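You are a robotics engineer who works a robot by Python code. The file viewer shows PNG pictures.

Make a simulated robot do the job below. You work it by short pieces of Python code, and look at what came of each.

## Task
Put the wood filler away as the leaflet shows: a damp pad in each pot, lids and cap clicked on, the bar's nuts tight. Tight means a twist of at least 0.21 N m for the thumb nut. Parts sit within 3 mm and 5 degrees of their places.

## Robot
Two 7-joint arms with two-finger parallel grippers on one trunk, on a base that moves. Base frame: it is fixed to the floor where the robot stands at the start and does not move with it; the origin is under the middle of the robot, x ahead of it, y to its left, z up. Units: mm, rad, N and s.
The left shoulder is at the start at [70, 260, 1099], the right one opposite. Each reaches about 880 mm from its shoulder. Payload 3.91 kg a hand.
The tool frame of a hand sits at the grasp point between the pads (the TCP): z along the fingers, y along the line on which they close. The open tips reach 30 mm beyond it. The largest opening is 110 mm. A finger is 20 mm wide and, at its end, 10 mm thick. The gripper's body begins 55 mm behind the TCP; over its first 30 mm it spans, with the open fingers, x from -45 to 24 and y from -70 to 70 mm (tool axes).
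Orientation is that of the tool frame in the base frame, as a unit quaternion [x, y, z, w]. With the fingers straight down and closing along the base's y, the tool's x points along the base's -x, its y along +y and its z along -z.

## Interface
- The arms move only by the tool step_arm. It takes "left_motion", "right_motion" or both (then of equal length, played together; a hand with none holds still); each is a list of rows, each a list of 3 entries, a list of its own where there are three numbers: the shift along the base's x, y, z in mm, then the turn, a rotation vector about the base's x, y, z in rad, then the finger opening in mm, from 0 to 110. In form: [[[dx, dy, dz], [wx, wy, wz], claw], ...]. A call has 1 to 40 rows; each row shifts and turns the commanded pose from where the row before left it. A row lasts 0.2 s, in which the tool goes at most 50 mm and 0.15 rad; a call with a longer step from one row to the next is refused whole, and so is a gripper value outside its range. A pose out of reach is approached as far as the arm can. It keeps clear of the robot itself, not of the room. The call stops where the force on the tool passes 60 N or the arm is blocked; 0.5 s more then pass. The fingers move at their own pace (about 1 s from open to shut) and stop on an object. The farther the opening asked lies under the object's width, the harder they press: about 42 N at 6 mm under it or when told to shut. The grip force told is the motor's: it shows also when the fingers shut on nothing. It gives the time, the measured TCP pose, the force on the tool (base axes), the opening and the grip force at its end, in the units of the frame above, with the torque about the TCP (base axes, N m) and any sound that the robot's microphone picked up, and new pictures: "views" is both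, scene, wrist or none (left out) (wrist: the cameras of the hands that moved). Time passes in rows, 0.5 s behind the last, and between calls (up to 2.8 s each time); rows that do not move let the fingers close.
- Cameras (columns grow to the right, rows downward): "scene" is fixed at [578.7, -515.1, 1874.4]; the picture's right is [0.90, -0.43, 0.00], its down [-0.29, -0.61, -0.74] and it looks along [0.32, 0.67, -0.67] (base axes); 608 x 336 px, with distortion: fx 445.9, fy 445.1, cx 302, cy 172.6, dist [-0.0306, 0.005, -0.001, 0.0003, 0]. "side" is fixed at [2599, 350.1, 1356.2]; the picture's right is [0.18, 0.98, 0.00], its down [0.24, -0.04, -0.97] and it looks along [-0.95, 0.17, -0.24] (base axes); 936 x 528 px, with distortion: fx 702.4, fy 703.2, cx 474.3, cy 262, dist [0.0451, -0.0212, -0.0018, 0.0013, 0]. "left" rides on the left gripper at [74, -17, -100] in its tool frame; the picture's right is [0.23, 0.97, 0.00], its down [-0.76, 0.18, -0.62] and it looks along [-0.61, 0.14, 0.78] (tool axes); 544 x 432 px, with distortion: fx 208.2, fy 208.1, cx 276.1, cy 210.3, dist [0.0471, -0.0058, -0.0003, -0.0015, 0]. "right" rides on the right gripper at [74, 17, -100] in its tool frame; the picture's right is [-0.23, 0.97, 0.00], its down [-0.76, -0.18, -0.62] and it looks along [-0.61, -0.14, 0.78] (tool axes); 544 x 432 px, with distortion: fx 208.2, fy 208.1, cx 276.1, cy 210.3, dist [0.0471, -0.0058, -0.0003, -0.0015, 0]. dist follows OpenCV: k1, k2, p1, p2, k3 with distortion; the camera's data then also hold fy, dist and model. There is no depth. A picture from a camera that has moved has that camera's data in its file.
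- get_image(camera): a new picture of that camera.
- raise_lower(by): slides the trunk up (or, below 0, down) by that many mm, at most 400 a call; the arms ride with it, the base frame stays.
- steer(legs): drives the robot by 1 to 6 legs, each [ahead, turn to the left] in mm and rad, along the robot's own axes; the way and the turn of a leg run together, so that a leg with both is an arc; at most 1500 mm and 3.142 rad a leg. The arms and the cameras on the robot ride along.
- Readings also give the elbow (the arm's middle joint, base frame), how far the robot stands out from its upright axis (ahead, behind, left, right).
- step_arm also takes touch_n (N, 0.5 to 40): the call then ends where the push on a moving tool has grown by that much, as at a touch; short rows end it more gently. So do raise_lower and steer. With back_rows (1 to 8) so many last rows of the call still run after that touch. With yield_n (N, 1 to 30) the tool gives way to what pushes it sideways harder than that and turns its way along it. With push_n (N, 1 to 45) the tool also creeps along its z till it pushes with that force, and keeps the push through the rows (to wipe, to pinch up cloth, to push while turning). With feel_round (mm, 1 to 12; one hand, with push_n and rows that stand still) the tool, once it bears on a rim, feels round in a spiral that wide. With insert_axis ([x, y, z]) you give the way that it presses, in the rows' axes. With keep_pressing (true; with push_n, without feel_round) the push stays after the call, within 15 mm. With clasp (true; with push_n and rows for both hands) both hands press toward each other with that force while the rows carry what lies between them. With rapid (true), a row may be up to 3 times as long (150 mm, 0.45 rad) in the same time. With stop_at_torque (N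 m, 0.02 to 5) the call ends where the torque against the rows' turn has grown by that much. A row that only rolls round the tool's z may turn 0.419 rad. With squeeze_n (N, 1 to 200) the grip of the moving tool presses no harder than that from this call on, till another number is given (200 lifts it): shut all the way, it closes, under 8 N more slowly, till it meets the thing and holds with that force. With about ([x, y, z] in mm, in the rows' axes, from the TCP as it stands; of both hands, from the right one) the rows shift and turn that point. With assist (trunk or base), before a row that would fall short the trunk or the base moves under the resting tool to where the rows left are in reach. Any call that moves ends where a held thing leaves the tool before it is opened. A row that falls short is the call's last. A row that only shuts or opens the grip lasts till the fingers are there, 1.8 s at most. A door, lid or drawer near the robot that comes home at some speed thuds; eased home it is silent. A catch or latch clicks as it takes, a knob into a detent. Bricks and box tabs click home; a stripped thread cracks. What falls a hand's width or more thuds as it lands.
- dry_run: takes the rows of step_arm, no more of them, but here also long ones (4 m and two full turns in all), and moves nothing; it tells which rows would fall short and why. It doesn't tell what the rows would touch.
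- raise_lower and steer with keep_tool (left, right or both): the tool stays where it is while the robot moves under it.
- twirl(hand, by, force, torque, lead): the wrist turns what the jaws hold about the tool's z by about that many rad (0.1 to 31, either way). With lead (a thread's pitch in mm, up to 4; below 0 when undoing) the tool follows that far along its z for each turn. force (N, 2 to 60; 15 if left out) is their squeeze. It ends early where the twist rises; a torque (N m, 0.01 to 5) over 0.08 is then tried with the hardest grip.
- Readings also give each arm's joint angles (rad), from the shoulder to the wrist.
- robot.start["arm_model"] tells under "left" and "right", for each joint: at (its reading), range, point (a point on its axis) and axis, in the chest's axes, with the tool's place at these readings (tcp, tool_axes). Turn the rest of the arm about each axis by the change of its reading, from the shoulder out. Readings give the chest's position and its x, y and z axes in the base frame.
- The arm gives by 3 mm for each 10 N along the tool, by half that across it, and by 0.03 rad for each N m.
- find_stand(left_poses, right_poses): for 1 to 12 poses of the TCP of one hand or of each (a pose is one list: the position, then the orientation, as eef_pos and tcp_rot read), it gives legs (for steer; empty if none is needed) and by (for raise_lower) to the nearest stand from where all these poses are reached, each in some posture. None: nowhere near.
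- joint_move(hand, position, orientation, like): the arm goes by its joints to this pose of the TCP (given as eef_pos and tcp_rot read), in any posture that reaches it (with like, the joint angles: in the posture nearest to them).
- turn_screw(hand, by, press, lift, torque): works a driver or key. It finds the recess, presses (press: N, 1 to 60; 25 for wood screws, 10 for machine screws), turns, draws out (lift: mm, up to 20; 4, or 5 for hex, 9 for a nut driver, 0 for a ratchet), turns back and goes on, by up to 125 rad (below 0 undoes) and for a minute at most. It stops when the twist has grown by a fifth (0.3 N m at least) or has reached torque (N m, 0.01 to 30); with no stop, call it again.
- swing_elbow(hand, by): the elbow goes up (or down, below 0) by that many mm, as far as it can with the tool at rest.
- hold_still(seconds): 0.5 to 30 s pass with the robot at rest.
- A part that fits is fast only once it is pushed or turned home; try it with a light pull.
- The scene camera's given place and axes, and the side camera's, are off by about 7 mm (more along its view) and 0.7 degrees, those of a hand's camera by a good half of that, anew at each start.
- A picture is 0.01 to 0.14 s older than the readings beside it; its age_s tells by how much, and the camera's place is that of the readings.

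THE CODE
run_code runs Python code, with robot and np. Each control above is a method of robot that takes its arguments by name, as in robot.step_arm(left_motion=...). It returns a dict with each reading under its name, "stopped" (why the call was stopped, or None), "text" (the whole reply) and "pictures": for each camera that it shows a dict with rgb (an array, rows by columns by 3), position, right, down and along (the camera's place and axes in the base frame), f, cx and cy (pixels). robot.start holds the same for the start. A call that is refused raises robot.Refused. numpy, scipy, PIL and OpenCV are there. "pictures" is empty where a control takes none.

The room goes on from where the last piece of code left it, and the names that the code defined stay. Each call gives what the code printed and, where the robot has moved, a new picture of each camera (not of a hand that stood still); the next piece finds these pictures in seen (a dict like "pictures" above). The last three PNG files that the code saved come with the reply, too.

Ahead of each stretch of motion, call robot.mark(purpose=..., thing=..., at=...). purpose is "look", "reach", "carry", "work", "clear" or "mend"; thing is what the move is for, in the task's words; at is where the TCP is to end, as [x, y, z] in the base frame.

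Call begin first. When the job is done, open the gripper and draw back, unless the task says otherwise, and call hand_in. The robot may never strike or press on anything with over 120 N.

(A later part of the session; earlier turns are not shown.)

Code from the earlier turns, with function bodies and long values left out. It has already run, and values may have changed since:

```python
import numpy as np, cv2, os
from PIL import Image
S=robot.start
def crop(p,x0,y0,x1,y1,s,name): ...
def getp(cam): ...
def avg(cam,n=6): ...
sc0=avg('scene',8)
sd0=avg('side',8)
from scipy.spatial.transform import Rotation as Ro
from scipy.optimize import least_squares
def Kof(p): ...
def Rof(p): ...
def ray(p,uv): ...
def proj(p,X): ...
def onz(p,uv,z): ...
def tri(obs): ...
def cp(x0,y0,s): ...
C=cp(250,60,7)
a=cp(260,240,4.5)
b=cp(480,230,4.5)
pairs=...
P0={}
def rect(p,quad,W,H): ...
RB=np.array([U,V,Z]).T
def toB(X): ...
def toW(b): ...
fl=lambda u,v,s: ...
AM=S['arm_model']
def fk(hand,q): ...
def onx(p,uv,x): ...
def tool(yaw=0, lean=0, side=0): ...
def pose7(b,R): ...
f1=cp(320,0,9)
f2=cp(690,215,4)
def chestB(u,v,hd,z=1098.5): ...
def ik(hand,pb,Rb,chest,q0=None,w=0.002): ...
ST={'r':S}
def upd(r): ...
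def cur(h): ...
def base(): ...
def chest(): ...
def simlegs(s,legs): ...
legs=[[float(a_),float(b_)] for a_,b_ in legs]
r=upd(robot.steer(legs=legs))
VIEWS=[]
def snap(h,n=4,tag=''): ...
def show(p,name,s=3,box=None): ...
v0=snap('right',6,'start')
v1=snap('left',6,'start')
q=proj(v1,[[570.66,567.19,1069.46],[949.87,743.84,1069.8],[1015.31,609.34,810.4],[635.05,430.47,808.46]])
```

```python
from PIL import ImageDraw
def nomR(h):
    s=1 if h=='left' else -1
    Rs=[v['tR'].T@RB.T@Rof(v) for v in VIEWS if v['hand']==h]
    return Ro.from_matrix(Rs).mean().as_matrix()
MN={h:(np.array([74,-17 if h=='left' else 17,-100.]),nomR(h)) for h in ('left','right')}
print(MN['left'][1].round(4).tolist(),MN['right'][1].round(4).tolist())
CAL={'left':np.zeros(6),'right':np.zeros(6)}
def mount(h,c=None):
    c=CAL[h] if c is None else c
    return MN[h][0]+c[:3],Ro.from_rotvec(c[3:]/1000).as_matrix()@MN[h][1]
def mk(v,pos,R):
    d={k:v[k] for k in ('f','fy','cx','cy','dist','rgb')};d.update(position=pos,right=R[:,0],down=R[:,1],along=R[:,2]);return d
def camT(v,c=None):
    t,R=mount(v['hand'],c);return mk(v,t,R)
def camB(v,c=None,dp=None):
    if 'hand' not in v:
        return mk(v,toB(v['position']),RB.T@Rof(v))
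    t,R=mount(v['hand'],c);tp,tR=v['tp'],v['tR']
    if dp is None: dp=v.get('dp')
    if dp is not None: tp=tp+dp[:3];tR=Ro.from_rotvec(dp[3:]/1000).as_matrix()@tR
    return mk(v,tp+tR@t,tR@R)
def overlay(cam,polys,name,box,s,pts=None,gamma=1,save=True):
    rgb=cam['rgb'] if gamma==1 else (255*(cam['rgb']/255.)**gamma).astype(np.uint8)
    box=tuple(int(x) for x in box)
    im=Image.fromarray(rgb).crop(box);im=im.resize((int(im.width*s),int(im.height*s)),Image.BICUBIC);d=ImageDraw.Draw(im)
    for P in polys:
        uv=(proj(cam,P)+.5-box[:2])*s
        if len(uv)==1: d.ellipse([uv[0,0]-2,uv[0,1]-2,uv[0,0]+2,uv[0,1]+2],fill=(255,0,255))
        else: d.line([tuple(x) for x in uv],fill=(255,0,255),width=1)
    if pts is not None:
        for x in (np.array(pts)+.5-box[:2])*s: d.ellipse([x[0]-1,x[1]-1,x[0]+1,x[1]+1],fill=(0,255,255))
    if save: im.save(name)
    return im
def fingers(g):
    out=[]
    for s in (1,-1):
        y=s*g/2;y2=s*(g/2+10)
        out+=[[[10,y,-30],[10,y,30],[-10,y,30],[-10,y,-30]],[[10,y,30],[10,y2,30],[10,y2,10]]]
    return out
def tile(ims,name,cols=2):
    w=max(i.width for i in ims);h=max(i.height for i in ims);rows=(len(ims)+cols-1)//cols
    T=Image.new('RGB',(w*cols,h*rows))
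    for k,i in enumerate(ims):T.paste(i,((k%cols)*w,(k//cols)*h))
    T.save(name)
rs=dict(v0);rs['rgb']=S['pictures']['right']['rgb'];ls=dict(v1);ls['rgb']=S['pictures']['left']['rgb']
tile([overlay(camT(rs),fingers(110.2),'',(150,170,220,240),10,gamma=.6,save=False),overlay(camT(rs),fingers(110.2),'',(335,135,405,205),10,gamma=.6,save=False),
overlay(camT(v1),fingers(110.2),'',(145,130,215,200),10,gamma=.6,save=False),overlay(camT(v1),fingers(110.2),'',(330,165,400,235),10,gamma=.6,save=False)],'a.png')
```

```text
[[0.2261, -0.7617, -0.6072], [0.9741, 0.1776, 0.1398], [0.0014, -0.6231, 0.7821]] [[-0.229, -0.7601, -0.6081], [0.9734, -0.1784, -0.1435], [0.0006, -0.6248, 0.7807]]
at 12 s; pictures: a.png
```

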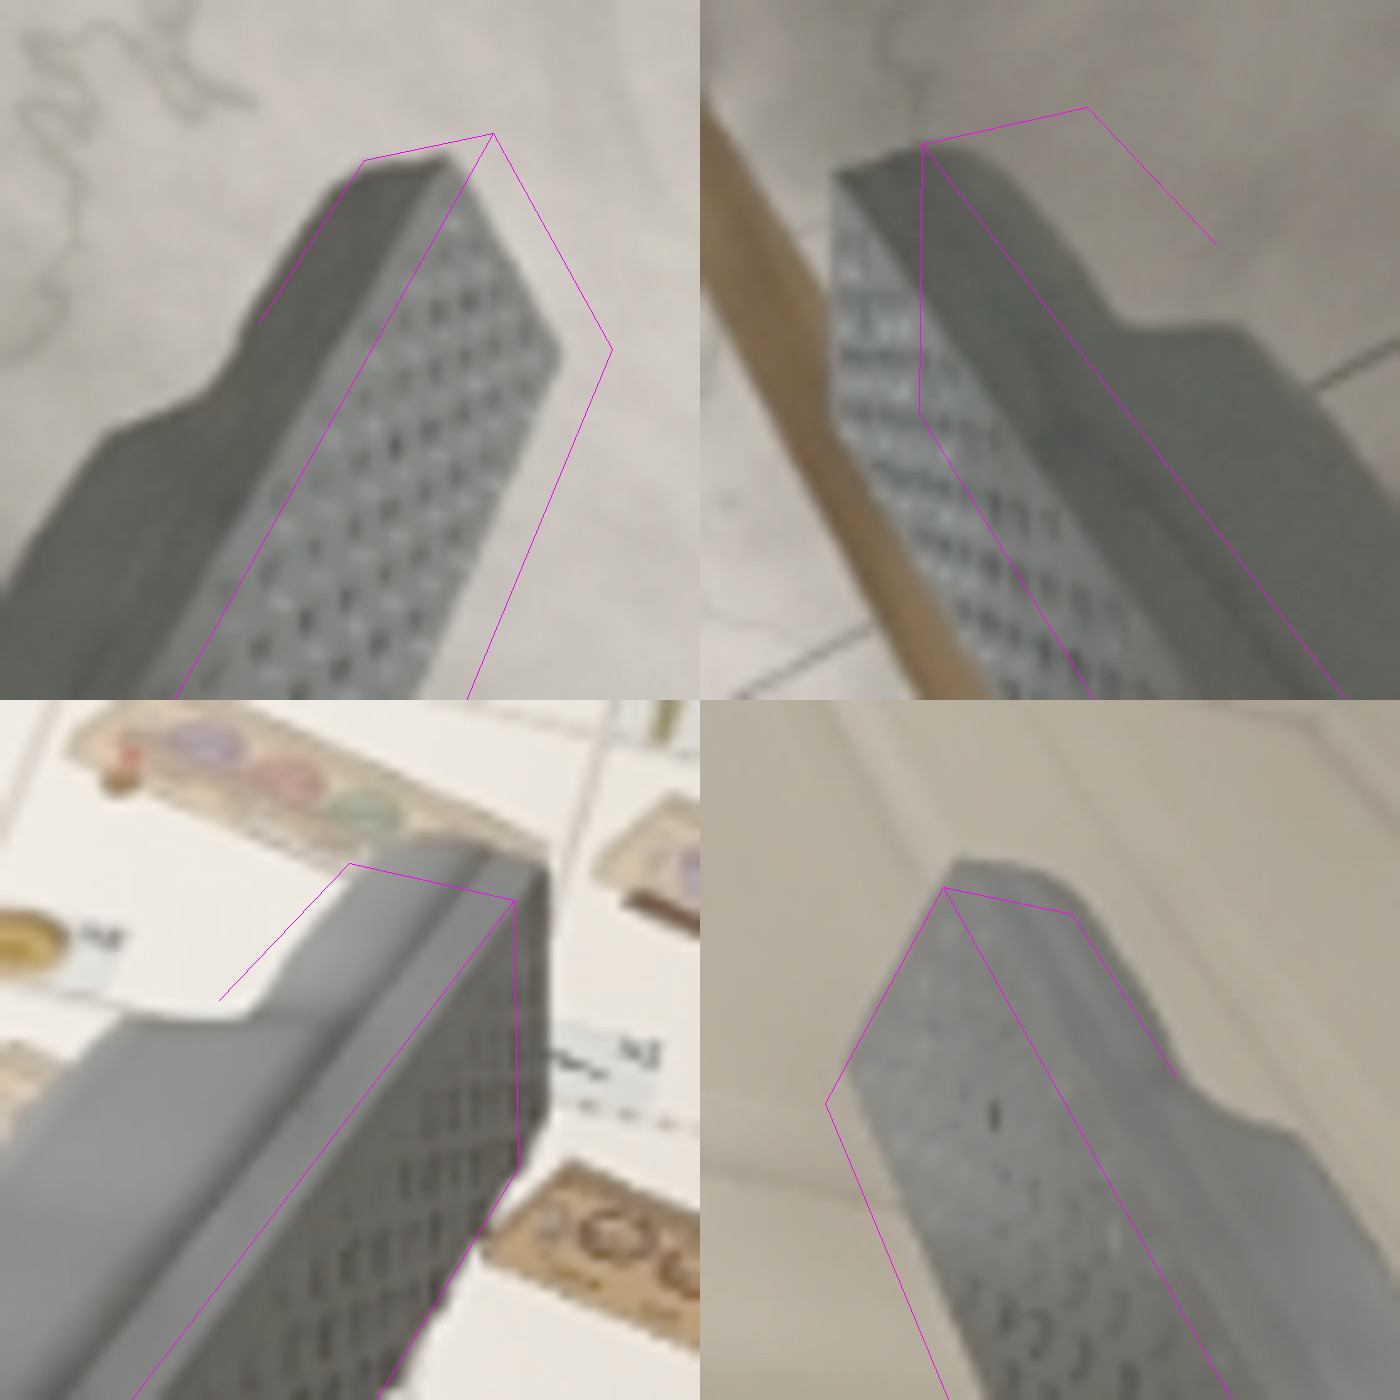

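```python
from scipy.ndimage import map_coordinates, gaussian_filter
def ringc(rgb,uv,r0):
    g=rgb.astype(float).mean(2)
    yy,xx=np.mgrid[-12:13,-12:13];x0,y0=int(round(uv[0])),int(round(uv[1]))
    pat=g[y0-12:y0+13,x0-12:x0+13]
    def model(p):
        dx=xx-p[0];dy=yy-p[1];rr=np.sqrt((p[2]*dx+p[3]*dy)**2+(p[4]*dy)**2+1e-9)
        s=lambda t:1/(1+np.exp(-t*r0/.4))
        Bm=np.stack([np.ones_like(rr),s(1-rr),s(p[5]-rr),np.exp(-((rr-1.1)*r0/.7)**2),xx/10,yy/10],-1).reshape(-1,6)
        c=np.linalg.lstsq(Bm,pat.ravel(),rcond=None)[0];return Bm@c-pat.ravel()
    s=least_squares(model,[uv[0]-x0,uv[1]-y0,1/r0,0,1/r0,.45]);return np.array([x0+s.x[0],y0+s.x[1]])
scr={'right':[ringc(rs['rgb'],uv,r_) for uv,r_ in (((119.5,290),6.5),((176.5,280.5),6),((329.5,257),6.5),((403,245.5),7))],
     'left':[ringc(ls['rgb'],uv,r_) for uv,r_ in (((140,242),7),((217,252.5),6.5),((374,276),6),((431,285),6.5))]}
print(scr)
FO=[] # hand, kind, data
def addf(h,g,s,box,near,far,nl,fl_):
    f=cp(box[0],box[1],10)
    FO.append((h,'pt',(1,s*g/2),np.array(f(*near))));FO.append((h,'pt',(-1,s*g/2),np.array(f(*far))))
    FO.append((h,'ln',(1,s*g/2),np.array(f(*nl))));FO.append((h,'ln',(-1,s*g/2),np.array(f(*fl_))))
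addf('right',110.2,-1,(150,170),(447,155),(562,352),(143,700),(415,700))
addf('right',110.2,1,(335,135),(133,175),(131,425),(490,700),(287,700))
addf('left',110.2,-1,(145,130),(548,168),(550,418),(158,700),(385,700))
addf('left',110.2,1,(330,165),(257,160),(143,367),(548,700),(283,700))
VH={'right':v0,'left':v1}
# gripper shape: half width, tip z, screw x, screw z, y1, y2, pad offset
G0=np.array([9.8,30,18,-60,48,26,0.]);GS=np.array([.5,.5,20,20,20,20,.3]);GP=G0.copy()
def grip_res(cal,G):
    out=[]
    cams={h:camT(VH[h],cal[h]) for h in cal}
    for h,kind,(sx,y),uv in FO:
        y=y+np.sign(y)*G[6]
        if kind=='pt': out+=list((proj(cams[h],[sx*G[0],y,G[1]])[0]-uv)/.35)
        else:
            o,d=ray(cams[h],uv);n=np.cross(d,[0,0,1.]);n/=np.linalg.norm(n);out.append(n@(np.array([sx*G[0],y,0])-o)/.35)
    for h in cal:
        X=[[G[2],y,G[3]] for y in (-G[4],-G[5],G[5],G[4])]
        out+=list(((proj(cams[h],X)-np.array(scr[h]))/.25).ravel())
    return np.array(out)
CS=np.array([3.5,3.5,3.5,7,7,7])
def f_(x):
    cal={'left':x[:6],'right':x[6:12]};return np.r_[grip_res(cal,x[12:]),x[:6]/CS,x[6:12]/CS,(x[12:]-G0)/GS]
s=least_squares(f_,np.r_[np.zeros(12),G0]);sd_=np.sqrt(np.diag(np.linalg.inv(s.jac.T@s.jac)))
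print(s.x,'\n',sd_,'\n',s.fun)
CAL['left']=s.x[:6].copy();CAL['right']=s.x[6:12].copy();GP=s.x[12:].copy()
```

```text
{'right': [array([118.96, 289.37]), array([176.37, 279.94]), array([329.58, 256.  ]), array([403.32, 245.24])], 'left': [array([139.61, 241.5 ]), array([217.28, 252.15]), array([373.83, 275.63]), array([430.98, 284.82])]}
[ -0.26  -2.44  -1.38  -4.35 -13.13  -6.71   1.43   2.85  -2.55 -12.43   0.87  -5.47   9.46  30.08  23.56 -62.38  45.26  24.82  -0.08] 
 [0.58 0.32 0.89 1.45 3.61 1.74 0.59 0.33 0.89 1.47 3.62 1.79 0.1  0.49 0.53 0.77 0.44 0.25 0.28] 
 [ 0.75 -0.37  0.05  0.75 -0.42  0.03 -0.58  0.37  0.79 -0.92  0.34  0.65  0.18 -0.07 -0.39  1.18  0.86  0.3  -0.12  0.35 -0.12 -0.74  1.55  0.22 -0.41 -0.54
  0.3   0.09  0.11  0.31 -0.36  0.03 -0.46  0.15  0.27 -0.2   0.43 -0.17 -0.57  0.39 -0.08 -0.7  -0.39 -0.62 -1.88 -0.96  0.41  0.82 -0.73 -1.78  0.12 -0.78
 -0.68  0.16  0.28 -0.12 -0.14 -0.06 -0.27]
at 12 s; pictures: none, as the robot has not moved
```

```python
ZT=806.
# shape parameters (shared) and object places
SH=dict(zr=836.,rw=32.,rwi=26.5,rb=16.,zp=855.,rp=25.,zt=806.,rl=28.,zl=815.5,rpad=20.,zpad=808.5,rn=13.,zn=821.)
PL={k:toB(X)[:2].copy() for k,X in P0.items()}
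def gmask(v,g=None,grow=4):
    cam=camT(v);g=v['grip'] if g is None else g
    m=np.zeros((432,544),np.uint8)
    def hull(P): cv2.fillConvexPoly(m,cv2.convexHull(np.round(proj(cam,P)).astype(np.int32)),1)
    for s in (1,-1):
        hull([[x,s*(g/2+t),z] for x in (-10,10) for t in (0,10) for z in (30,0)])
        hull([[x,s*(g/2+t),z] for x in (-10,10) for t in (0,16) for z in (9,-50)])
        hull([[x,s*(g/2+t),z] for x in (-12,18) for t in (0,16) for z in (-42,-65)])
    hull([[x,y,z] for x in (-24,24) for y in (-58,58) for z in (-55,-70)])
    m[300:]=1
    return cv2.dilate(m,np.ones((2*grow+1,2*grow+1),np.uint8))
def circ(c,z,r,ph=None):
    ph=np.linspace(0,2*np.pi,73) if ph is None else np.asarray(ph)
    return np.stack([c[0]+r*np.cos(ph),c[1]+r*np.sin(ph),np.full(ph.shape,z,float)],1)
def edges(v,cam,P,Pn,w=2.5,mask=None,thr=6,fn=None,bias=2.5):
    # P: model points, Pn: neighbours along the curve. returns idx, uv, normals
    uv=proj(cam,P);t=proj(cam,Pn)-uv;t/=np.linalg.norm(t,axis=1)[:,None]+1e-12;n=np.stack([t[:,1],-t[:,0]],1)
    if '_f' not in v: v['_f']=gaussian_filter(v['rgb'].astype(np.float32),(.5,.5,0))
    F=v['_f'];H,W=F.shape[:2];ss=np.arange(-w-.5,w+.51,.125);I=[];Uv=[];N=[]
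    Fs=[F[...,c] for c in range(3)] if fn is None else [fn(F)]
    Q=uv[:,None,:]+ss[None,:,None]*n[:,None,:]
    prof=np.stack([map_coordinates(x,[Q[...,1],Q[...,0]],order=3,mode='nearest') for x in Fs],-1)
    d=prof[:,8:]-prof[:,:-8];gm=np.linalg.norm(d,axis=2) if fn is None else np.abs(d[...,0]);sm=ss[4:-4]
    for i in range(len(uv)):
        x,y=uv[i]
        if not(3<x<W-4 and 3<y<H-4):continue
        if mask is not None and mask[int(y+.5),int(x+.5)]:continue
        g_=gm[i];pk=[k for k in range(1,len(g_)-1) if g_[k]>=g_[k-1] and g_[k]>g_[k+1] and g_[k]>thr]
        if not pk:continue
        k=max(pk,key=lambda k:g_[k]*np.exp(-.5*(sm[k]/bias)**2))
        o=sm[k]+.125*.5*(g_[k-1]-g_[k+1])/(g_[k-1]-2*g_[k]+g_[k+1]-1e-9)
        I.append(i);Uv.append(uv[i]+o*n[i]);N.append(n[i])
    return np.array(I,int),np.array(Uv).reshape(-1,2),np.array(N).reshape(-1,2)
def arc(cam,c,z,r,part):
    px=np.linalg.norm(np.diff(proj(cam,circ(c,z,r)),axis=0),axis=1).sum()
    ph=np.linspace(0,2*np.pi,int(np.clip(px/2,16,120)),endpoint=False)
    d=cam['position'][:2]-np.array(c[:2]);D=np.linalg.norm(d);k=(np.cos(ph)*d[0]+np.sin(ph)*d[1]-r)/max(D,1e-6)
    if part=='near': return ph[k>.12]
    if part=='far': return ph[k<-.12]
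    return ph
OBS={}
def val(x): return SH[x] if isinstance(x,str) else x
def observe(v,name,zk,rk,part='all',w=2.5,extra=None,**kw):
    cam=camB(v);c=PL[name];ph=arc(cam,c,val(zk),val(rk),part)
    key=(v['id'],name,zk,rk,part);OBS.pop(key,None)
    if len(ph)==0:return
    if (((circ(c,val(zk),val(rk),ph)-cam['position'])@cam['along'])<20).any():return
    m=gmask(v) if 'hand' in v else None
    if extra is not None: m=m|extra
    if 'xm' in v: m=m|v['xm']
    I,uv,n=edges(v,cam,circ(c,val(zk),val(rk),ph),circ(c,val(zk),val(rk),ph+.01),w,m,**kw)
    if len(I)>=5: OBS[key]=(ph[I],uv,n)
def drawobs(v,name,s=3,box=(0,0,544,290),gamma=1,save=True):
    ks=[k for k in OBS if k[0]==v['id']]
    return overlay(camB(v),[circ(PL[k[1]],val(k[2]),val(k[3])) for k in ks],name,box,s,np.vstack([OBS[k][1] for k in ks]) if ks else None,gamma,save)
cam=camB(v0)
polys=[circ(PL[k],SH['zr'],SH['rw']) for k in ('wO','wG','wR','wP')]+[circ(PL['wB'],836,16)]+[circ(PL[k],855,25) for k in ('potG','potP','potO')]+[circ(PL[k],815.5,28) for k in ('lidO','lidG','lidR','lidP')]+[circ(PL['pad%d'%i],808.5,20) for i in (1,2,3,4)]+[circ(PL['nut%d'%i],821,13) for i in (1,2)]
overlay(cam,polys,'a.png',(70,0,544,240),3.5)
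```

```text
at 12 s; pictures: a.png
```

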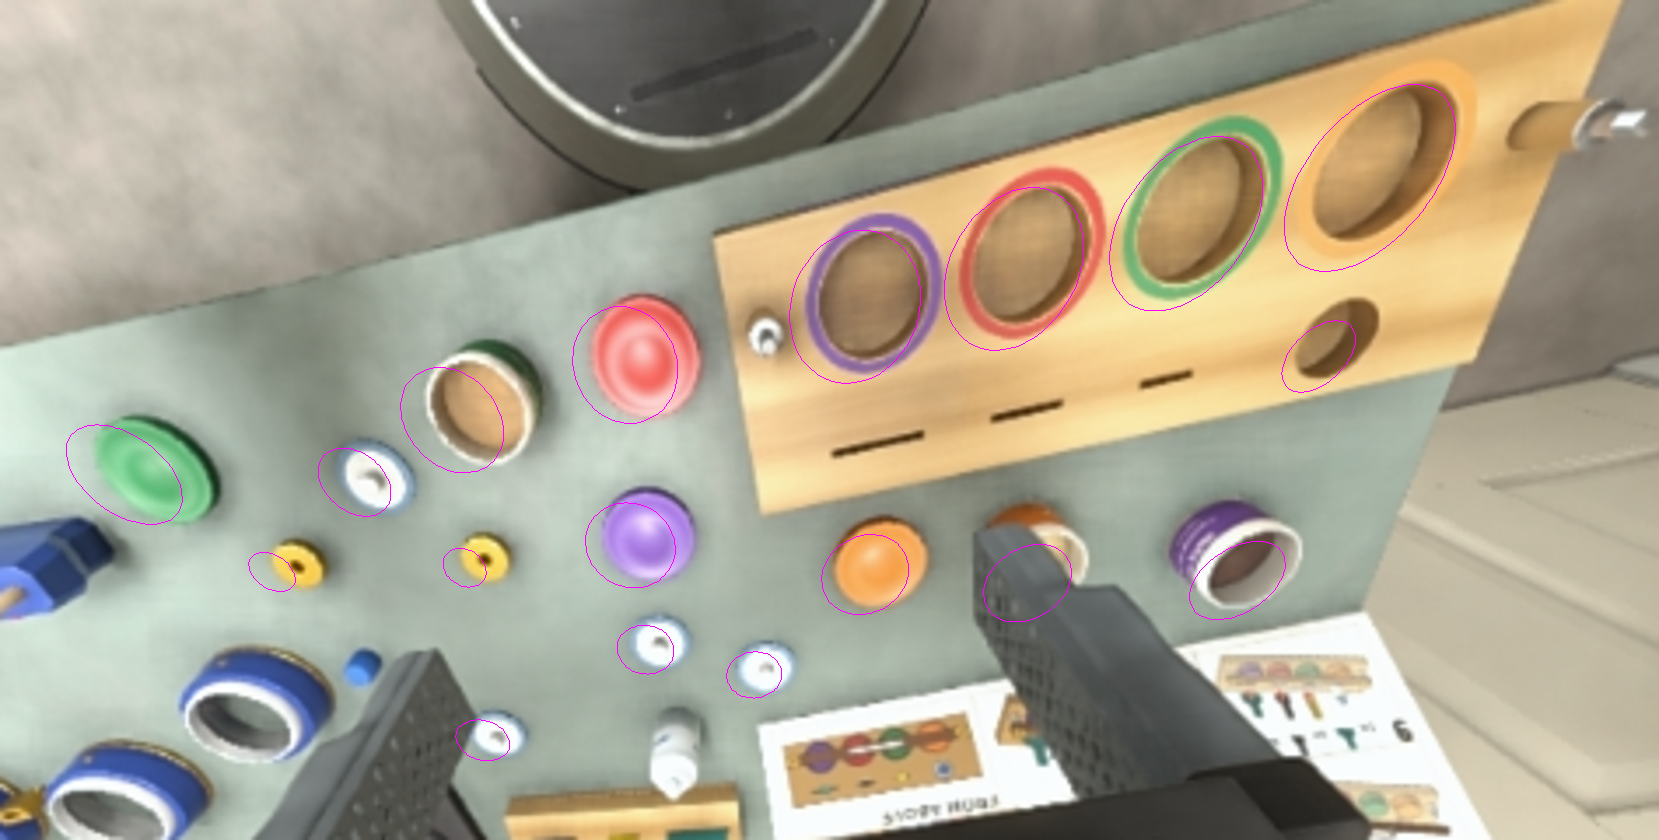

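```python
f=cp(70,0,3.5)
init=dict(wO=((1388,158),836),wG=((1203,206),836),wR=((1032,252),836),wP=((874,293),836),wB=((1337,338),836),potG=((481,408),855),potP=((1249,563),855),
 lidO=((879,565),815.5),lidG=((155,471),815.5),lidR=((645,359),815.5),lidP=((648,538),815.5),pad1=((764,668),809),pad2=((659,642),809),pad3=((497,734),809),pad4=((376,476),809),nut1=((484,560),821),nut2=((297,566),821))
old={k:toB(X)[:2] for k,X in P0.items()}
for k,(uv,z) in init.items():
    PL[k]=onz(cam,f(*uv),z)[:2];print(k,PL[k],PL[k]-old[k])
for k in PL:
    if k not in init: PL[k]=old[k]+np.mean([PL[j]-old[j] for j in init],0)
sd1=seen['side']
c0,Rc=chest();cs=camB(sd1)
for uv in ((299,322),(207,340),(296,186),(190,193)):
    o,d=ray(cs,uv);o=Rc.T@(o-c0);d=Rc.T@d;print(o+d*(-176-o[1])/d[1])
```

```text
wO [61.74 31.5 ] [-5.64 -7.84]
wG [136.1   31.59] [-6.55 -7.24]
wR [210.27  32.67] [-8.29 -7.01]
wP [284.02  33.62] [-9.81 -5.74]
wB [ 59.58 102.01] [-6.22 -7.4 ]
potG [484.91  41.57] [-16.69  -3.88]
potP [ 83.62 209.93] [ -4.01 -11.33]
lidO [286.79 186.56] [-9.36 -5.95]
lidG [692.37  47.93] [-18.06  -0.08]
lidR [402.97  42.8 ] [-11.4   -2.08]
lidP [427.37 139.41] [-12.18  -3.61]
pad1 [372.01 253.2 ] [-8.01 -5.29]
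pad2 [440.64 217.05] [-11.02  -4.94]
pad3 [581.65 271.32] [-13.13  -4.38]
pad4 [575.88  74.36] [-14.37  -1.84]
nut1 [530.23 131.37] [-13.88  -2.84]
nut2 [643.84 113.53] [-16.99  -1.08]
[ 131.46 -176.   -177.77]
[ -36.92 -176.   -176.96]
[ 142.48 -176.     79.5 ]
[ -40.51 -176.     82.24]
at 12 s; pictures: none, as the robot has not moved
```

```python
def plan(h,wps,g0=None,vmax=42,wmax=.13,sm=2.0,n=None,start=None):
    # wps: (pos,R,grip[,speed mm/row]); smooth rows through the way points
    p,R=cur(h) if start is None else start
    g=GR[h] if g0 is None else g0
    q=Ro.from_matrix(R).as_quat();T=[0];X=[np.r_[p,q,g]]
    for w in wps:
        p1=p if w[0] is None else np.array(w[0],float);R1=R if w[1] is None else w[1];g1=g if w[2] is None else w[2]
        sp=w[3] if len(w)>3 else vmax
        rv=Ro.from_matrix(R1@R.T).as_rotvec();dt=max(np.linalg.norm(p1-p)/sp,np.linalg.norm(rv)/wmax,abs(g1-g)/22,1e-3);t0=T[-1]
        for a_ in np.linspace(0,1,21)[1:]:
            qq=Ro.from_matrix(Ro.from_rotvec(rv*a_).as_matrix()@R).as_quat();qq*=np.sign(qq@X[-1][3:7])
            X.append(np.r_[p+(p1-p)*a_,qq,g+(g1-g)*a_]);T.append(t0+dt*a_)
        p,R,g=p1,R1,g1
    T=np.array(T);X=np.array(X);tot=T[-1]+sm
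    N=int(np.ceil(tot-1e-6)) if n is None else n
    out=[]
    for k in range(N+1):
        ts=tot*k/N-np.linspace(0,sm,21)
        x=np.array([np.interp(ts,T,X[:,j]).mean() for j in range(8)]);out.append((x[:3],Ro.from_quat(x[3:7]).as_matrix(),x[7]))
    return out
def rows(ps):
    return [[list(map(float,RB@(b_[0]-a_[0]))),list(map(float,RB@Ro.from_matrix(b_[1]@a_[1].T).as_rotvec())),float(np.clip(b_[2],0,110))] for a_,b_ in zip(ps[:-1],ps[1:])]
GR={'left':110.,'right':110.}
def rep(h,r=None):
    r=ST['r'] if r is None else r;p,R=cur(h)
    z=R[:,2];yaw=np.degrees(np.arctan2(-R[1,1],-R[0,1]))
    print(h,'t',r['t'],'p',p,'yaw %.2f'%yaw,'z',np.degrees(z[:2]),'F',np.array(r[h+'_wrist_force'])@RB,'M',(np.array(r[h+'_moment'])@RB).round(3),'w',r[h+'_grip_width'],'gf',r[h+'_finger_force'])
KNOWN=('t:','left_','right_','trunk travel','robot x','stands out','chest ')
def extra(r):
    e=[l for l in r['text'].split('\n') if not l.startswith(KNOWN)]
    if e or r['stopped']: print('  >>',r['stopped'],e)
def step(hr,**kw):
    r=upd(robot.step_arm(**{h+'_motion':rw for h,rw in hr.items()},**kw))
    for h,rw in hr.items(): GR[h]=rw[-1][2];rep(h)
    extra(r);return r
def go(h,wps,hold=0,pk={},**kw):
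    rw=rows(plan(h,wps,**pk));rw+=[[[0,0,0],[0,0,0],rw[-1][2]]]*hold
    return step({h:rw},**kw)
def dry(h,wps,pk={}):
    rw=rows(plan(h,wps,**pk));r=robot.dry_run(**{h+'_motion':rw});print(len(rw),'rows;',r['text']);return r
def mark(purpose,thing,b): robot.mark(purpose=purpose,thing=thing,at=[round(float(x),1) for x in toW(b)])
mark('reach','red pot of wood filler',[366,132,1149])
r=upd(robot.steer(legs=[[95,0]]));extra(r);print(r['stopped'],base(),chest()[0]);rep('right');rep('left')
v2=snap('right',5,'fwd');v3=snap('left',5,'fwd')
```

```text
None (np.float64(330.6114820923978), np.float64(-179.16109485228148), np.float64(91.50829149837396)) [ 329.02 -181.52 1098.9 ]
right t 13.4 p [ 364.57  133.13 1149.3 ] yaw 1.73 z [-0.16  0.03] F [-0.45 -0.02  0.3 ] M [ 0.04  0.02 -0.03] w 110.3 gf 0.1
left t 13.4 p [ -56.51  320.05 1235.3 ] yaw 1.67 z [0.1  0.06] F [ 0.55 -0.24  0.1 ] M [ 0.    0.01 -0.01] w 110.2 gf 0.0
at 13 s; pictures: scene, right, left, side
```

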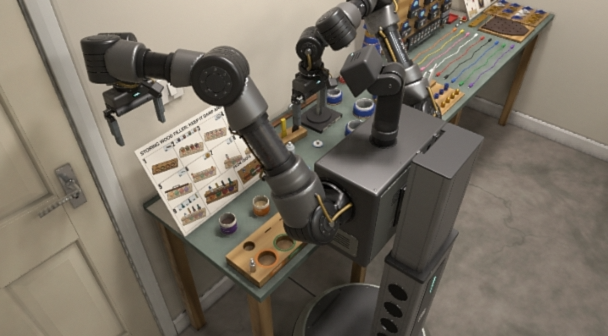

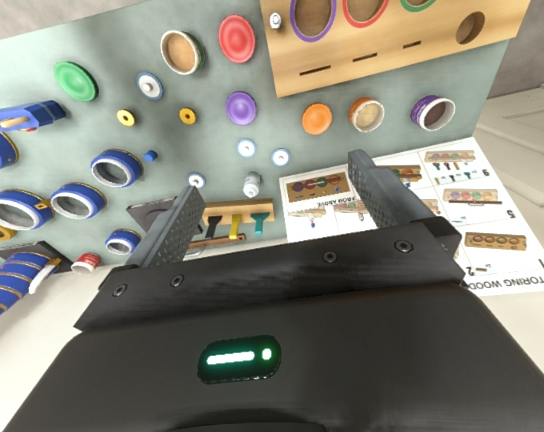

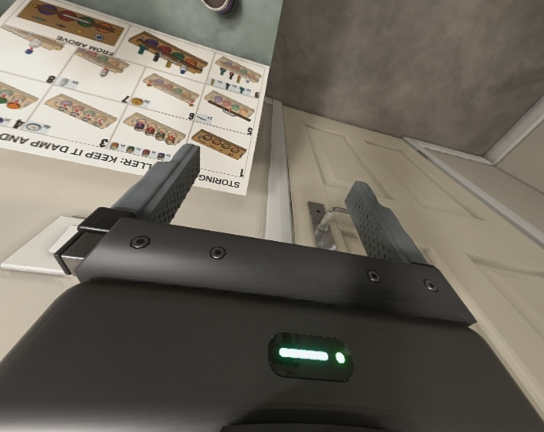

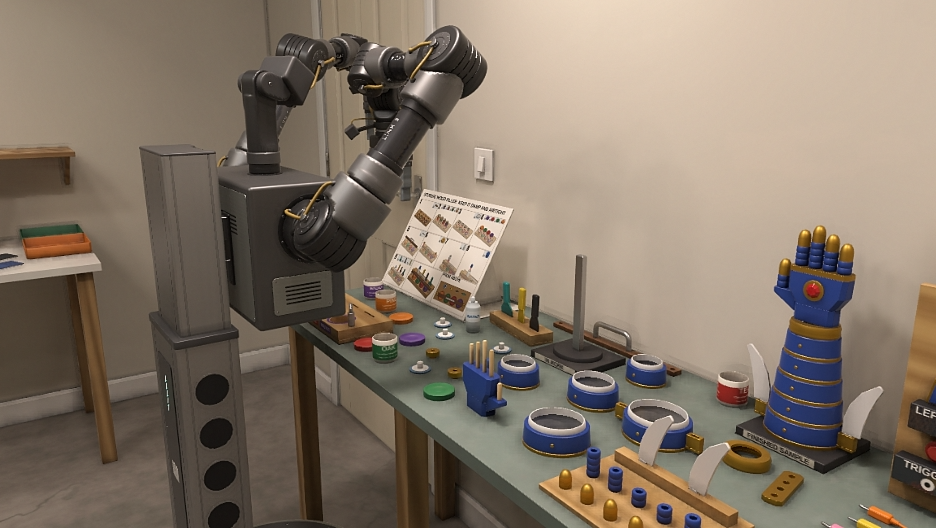

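```python
_oldcamB=camB
def camB(v,c=None,dp=None):
    if dp is None: dp=v.get('dp')
    if 'hand' not in v:
        d=FIX[v['name']] if c is None else c
        return mk(v,toB(v['position'])+d[:3],Ro.from_rotvec(d[3:]/1000).as_matrix()@RB.T@Rof(v))
    t,R=mount(v['hand'],c);tp,tR=v['tp'],v['tR']
    if dp is not None: tp=tp+dp[:3];tR=Ro.from_rotvec(dp[3:]/1000).as_matrix()@tR
    return mk(v,tp+tR@t,tR@R)
def Rof(p): 
    R=np.array([p['right'],p['down'],p['along']],float).T
    if abs(np.linalg.det(R)-1)<1e-9: return R
    U_,_,Vt=np.linalg.svd(R); return U_@Vt
FIX={'scene':np.zeros(6),'side':np.zeros(6)}
def regfix(p,name):
    p=dict(p);p['name']=name;p['id']=len(VIEWS);VIEWS.append(p);return p
vs0=regfix(sc0,'scene');vd0=regfix(sd0,'side')
PT={};POBS={}   # free 3D points and their picks
for k,(u_,v_) in pairs.items():
    if k in ('rackFL','rackFR','rackBR','rackBL','studL','studR','bottle','kT','kY','kK','post','barL','hanL','hanR','s1','s2','s3','potR','blkFR'):
        PT[k]=toB(P0[k]);POBS[(vs0['id'],k)]=(np.array(u_),.6);POBS[(vd0['id'],k)]=(np.array(v_),.6)
for n,u_,v_ in [('fin',(340,482),(238,518)),('thumb',(425,142),(383,176)),('idx',(465,18),(460,60))]:
    u_=cp(320,0,9)(*u_);v_=cp(690,215,4)(*v_);PT[n]=toB(tri([(sc0,u_),(sd0,v_)])[0]);POBS[(vs0['id'],n)]=(np.array(u_),.6);POBS[(vd0['id'],n)]=(np.array(v_),.6)
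for i,(u_,v_) in enumerate([((200,322),(232,162)),((468,197),(443,187)),((527,463),(443,548)),((272,602),(236,515))]):
    n='sw%d'%i;u_=cp(140,55,12)(*u_);v_=cp(455,135,12)(*v_);PT[n]=toB(tri([(sc0,u_),(sd0,v_)])[0]);POBS[(vs0['id'],n)]=(np.array(u_),.6);POBS[(vd0['id'],n)]=(np.array(v_),.6)
CEN={} # picks of circle centres: (view,name,zkey)
for k,zk in dict(wO='zr',wG='zr',wR='zr',wP='zr',wB='zr',potP='zp',potO='zp',potG='zp',lidO='zl',lidP='zl',lidG='zl',nut1='zn',nut2='zn').items():
    CEN[(vs0['id'],k,zk)]=(np.array(pairs[k][0]),.4);CEN[(vd0['id'],k,zk)]=(np.array(pairs[k][1]),.4)
SH0=dict(SH);SHS={}
DPS=np.array([.45,.45,.45,1.3,1.3,1.3])
def BA(it=6,verbose=True,sig=.3,free=None):
    global GP
    par={};blocks=[]
    def P(k,x):
        if k not in par: par[k]=np.atleast_1d(np.array(x,float)).copy()
        return k
    def vkeys(v):
        if 'hand' in v: return [P(('cal',v['hand']),CAL[v['hand']]),P(('dp',v['id']),v.get('dp',np.zeros(6)))]
        return [P(('fix',v['name']),FIX[v['name']]),P(('zero',),np.zeros(1))]
    def vcam(v,c,d): return camB(v,c,d if 'hand' in v else None)
    def sk(x): return P(('sh',x),SH[x]) if isinstance(x,str) else P(('const',x),x)
    for key,(ph,uv,n) in OBS.items():
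        v=VIEWS[key[0]];ks=vkeys(v)+[P(('pl',key[1]),PL[key[1]]),sk(key[2]),sk(key[3])]
        wgt=min(1,np.sqrt(12/len(ph)))/sig
        blocks.append((key,ks,lambda c,d,xy,z,r,v=v,ph=ph,uv=uv,n=n:((proj(vcam(v,c,d),circ(xy,z[0],r[0],ph))-uv)*n).sum(1),wgt,.35))
    for key,(uv,s_) in POBS.items():
        v=VIEWS[key[0]];blocks.append((key,vkeys(v)+[P(('pt',key[1]),PT[key[1]])],lambda c,d,X,v=v,uv=uv:proj(vcam(v,c,d),X)[0]-uv,1/s_,2*s_))
    for key,(uv,s_) in CEN.items():
        v=VIEWS[key[0]];blocks.append((key,vkeys(v)+[P(('pl',key[1]),PL[key[1]]),sk(key[2])],lambda c,d,xy,z,v=v,uv=uv:proj(vcam(v,c,d),[xy[0],xy[1],z[0]])[0]-uv,1/s_,2*s_))
    blocks.append(('grip',[P(('cal','left'),CAL['left']),P(('cal','right'),CAL['right']),P(('G',),GP)],lambda l,r,G:grip_res({'left':l,'right':r},G),1,3))
    pri={}
    for k in par:
        if k[0]=='cal':pri[k]=(np.zeros(6),CS)
        elif k[0]=='dp':pri[k]=(np.zeros(6),DPS)
        elif k[0]=='fix':pri[k]=(np.zeros(6),np.array([8,8,8,12,12,12.]))
        elif k[0]=='G':pri[k]=(G0,GS)
        elif k[0]=='sh':pri[k]=(np.array([SH0.get(k[1],SH[k[1]])]),np.array([SHS.get(k[1],8.)]))
        elif k[0] in('pl','pt'):pri[k]=(par[k].copy(),np.full(len(par[k]),50.))
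    fr=[k for k in par if k in pri and (free is None or free(k))];ix={};N=0
    for k in fr: ix[k]=slice(N,N+len(par[k]));N+=len(par[k])
    for _ in range(it):
        H=np.zeros((N,N));g=np.zeros(N);info={}
        for key,ks,fn,wgt,cs in blocks:
            kk=[k for k in ks if k in ix]
            if not kk: continue
            a_=[par[k] for k in ks];r0=fn(*a_);J=[];cols=[]
            for i,k in enumerate(ks):
                if k not in ix: continue
                for j in range(len(par[k])):
                    b_=list(a_);x=par[k].copy();x[j]+=.01;b_[i]=x;J.append((fn(*b_)-r0)/.01);cols.append(ix[k].start+j)
            J=np.array(J).T;w=wgt**2/(1+(r0/(cs*(3 if _==0 else 1)))**2)
            np.add.at(H,np.ix_(cols,cols),J.T@(J*w[:,None]));np.add.at(g,cols,J.T@(w*r0));info[key]=r0
        for k in fr:
            m,s_=pri[k];i=np.arange(N)[ix[k]];H[i,i]+=1/s_**2;g[i]+=(par[k]-m)/s_**2
        dx=-np.linalg.solve(H,g)
        for k in fr: par[k]=par[k]+dx[ix[k]]
        if np.abs(dx).max()<.02:break
    sdv=np.sqrt(np.diag(np.linalg.inv(H)));SD={k:sdv[ix[k]] for k in fr}
    for k in fr:
        x=par[k]
        if k[0]=='cal':CAL[k[1]]=x
        elif k[0]=='dp':VIEWS[k[1]]['dp']=x
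        elif k[0]=='fix':FIX[k[1]]=x
        elif k[0]=='G':GP=x
        elif k[0]=='sh':SH[k[1]]=float(x[0])
        elif k[0]=='pl':PL[k[1]]=x
        elif k[0]=='pt':PT[k[1]]=x
    ST['info']=info;ST['SD']=SD;ST['par']=par
    if verbose:
        for k in fr:
            if verbose is True and k[0] not in('dp',) or (callable(verbose) and verbose(k)): print(k,par[k],'+-',SD[k])
def obs_std(v,names,w=2.5):
    for k in names:
        if k in('wO','wG','wR','wP'):
            if k!='wO': observe(v,k,'zr','rw',w=min(w,1.5))
            observe(v,k,'zr','rwi','far',w=min(w,1.5))
        elif k=='wB': observe(v,k,'zr','rb',w=w)
        elif k.startswith('pot'): observe(v,k,'zp','rp','far',w=min(w,1.2))
        elif k.startswith('lid'): observe(v,k,'zl','rl','far',w=w);observe(v,k,'zt','rl','near',w=w)
        elif k.startswith('pad'): observe(v,k,'zpad','rpw',w=min(w,1.5))
        elif k.startswith('nut'): observe(v,k,'zn','rn','far',w=w)
SH.update(rw=33.,rwi=26.3,rb=17.,rpw=16.5,rl=27.5,rp=25.5);SH0=dict(SH)
PL['potO']=np.array([200.,190.])
A1=['wO','wG','wR','wP','wB','potG','potP','lidO','lidG','lidR','lidP','pad1','pad2','pad3','pad4','nut1','nut2']
for rnd in range(2):
    obs_std(v0,A1);obs_std(v2,A1+['potO'])
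    BA(verbose=rnd==1)
tile([drawobs(v0,'',3.2,(70,0,544,220),save=False),drawobs(v2,'',3.2,(40,0,514,200),save=False)],'a.png',1)
```

```text
('cal', 'right') [  1.77   2.89  -2.63 -12.69  -1.36  -5.04] +- [0.51 0.3  0.84 1.29 2.71 1.59]
('pl', 'wO') [59.88 34.92] +- [1.36 1.16]
('sh', 'zr') [834.43] +- [1.73]
('sh', 'rwi') [26.2] +- [0.14]
('pl', 'wG') [134.14  33.28] +- [1.05 1.09]
('sh', 'rw') [32.32] +- [0.15]
('pl', 'wR') [208.97  33.54] +- [0.8  1.04]
('pl', 'wP') [283.8   36.97] +- [0.61 1.01]
('pl', 'wB') [ 57.47 104.67] +- [1.35 1.22]
('sh', 'rb') [17.76] +- [0.15]
('pl', 'potG') [487.15  44.08] +- [0.83 0.97]
('sh', 'zp') [850.54] +- [1.67]
('sh', 'rp') [24.56] +- [0.23]
('pl', 'potP') [ 78.53 216.99] +- [1.38 1.44]
('pl', 'lidO') [284.26 193.08] +- [0.75 1.32]
('sh', 'zl') [810.48] +- [1.76]
('sh', 'rl') [28.16] +- [0.13]
('sh', 'zt') [800.36] +- [1.83]
('pl', 'lidG') [696.71  50.34] +- [1.54 1.17]
('pl', 'lidR') [403.24  46.19] +- [0.61 1.05]
('pl', 'lidP') [428.18 142.98] +- [0.72 1.18]
('pl', 'pad1') [370.82 256.69] +- [0.78 1.6 ]
('sh', 'zpad') [809.38] +- [2.22]
('sh', 'rpw') [17.22] +- [0.12]
('pl', 'pad2') [440.25 220.6 ] +- [0.86 1.44]
('pl', 'pad3') [581.36 275.2 ] +- [1.46 1.69]
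('pl', 'pad4') [576.84  77.38] +- [1.3  1.08]
('pl', 'nut1') [531.89 134.93] +- [0.98 1.15]
('sh', 'zn') [815.61] +- [1.79]
('sh', 'rn') [13.86] +- [0.21]
('pl', 'nut2') [647.45 117.01] +- [1.38 1.16]
('pl', 'potO') [197.28 193.44] +- [0.96 1.3 ]
('fix', 'scene') [ 8.73 -5.19 -6.86 -3.13  6.32 11.27] +- [4.29 4.84 5.42 4.29 2.55 2.67]
('pt', 'rackFL') [ -7.18  -5.56 835.81] +- [2.16 1.78 2.41]
('fix', 'side') [ 1.06  4.05  4.27 -3.12 -0.42  4.33] +- [5.11 4.26 3.98 4.22 1.86 2.13]
('pt', 'rackFR') [356.99  -1.41 834.06] +- [2.13 1.64 2.2 ]
('pt', 'rackBR') [355.29 131.58 832.47] +- [2.02 1.78 2.17]
('pt', 'rackBL') [-11.77 128.68 833.52] +- [2.21 1.95 2.35]
('pt', 'studL') [  5.02  34.25 885.67] +- [2.14 1.77 2.25]
('pt', 'studR') [338.66  36.41 884.82] +- [2.05 1.63 2.07]
('pt', 'potR') [1014.8   477.11  846.9 ] +- [3.2  3.43 3.12]
('pt', 'bottle') [445.53 294.55 883.25] +- [2.21 2.15 2.24]
('pt', 'kT') [450.33 385.39 905.76] +- [2.28 2.4  2.34]
('pt', 'kY') [512.97 385.67 905.8 ] +- [2.35 2.44 2.38]
('pt', 'kK') [568.71 379.46 904.7 ] +- [2.39 2.45 2.39]
('pt', 'post') [ 713.93  378.25 1024.88] +- [2.63 2.61 2.26]
('pt', 'barL') [531.7  488.48 808.39] +- [2.5  2.84 2.84]
('pt', 'hanL') [655.69 487.91 843.1 ] +- [2.63 2.92 2.85]
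('pt', 'hanR') [744.03 488.54 843.49] +- [2.75 3.03 2.92]
('pt', 's1') [136.55 105.14 833.1 ] +- [2.06 1.81 2.26]
('pt', 's2') [207.04 105.11 832.66] +- [2.01 1.76 2.21]
('pt', 's3') [285.35 106.25 833.21] +- [2.01 1.75 2.18]
('pt', 'blkFR') [598.36 342.05 824.65] +- [2.4  2.4  2.51]
('pt', 'fin') [1060.75  447.21  929.23] +- [3.28 3.41 2.91]
('pt', 'thumb') [1107.89  448.49 1087.58] +- [3.46 3.57 2.73]
('pt', 'idx') [1133.27  449.4  1138.53] +- [3.54 3.67 2.72]
('pt', 'sw0') [ 122.84  515.74 1188.71] +- [2.54 2.97 2.24]
('pt', 'sw1') [ 203.89  516.92 1188.25] +- [2.51 2.94 2.25]
('pt', 'sw2') [ 204.79  516.93 1109.12] +- [2.46 2.86 2.3 ]
('pt', 'sw3') [ 123.35  516.   1107.88] +- [2.49 2.89 2.29]
('cal', 'left') [  0.06  -2.45  -1.49  -4.29 -14.83  -6.55] +- [0.51 0.31 0.84 1.39 2.99 1.69]
('G',) [  9.48  29.99  23.75 -62.53  45.31  24.85  -0.01] +- [0.1  0.49 0.46 0.74 0.41 0.23 0.28]
at 13 s; pictures: a.png
```

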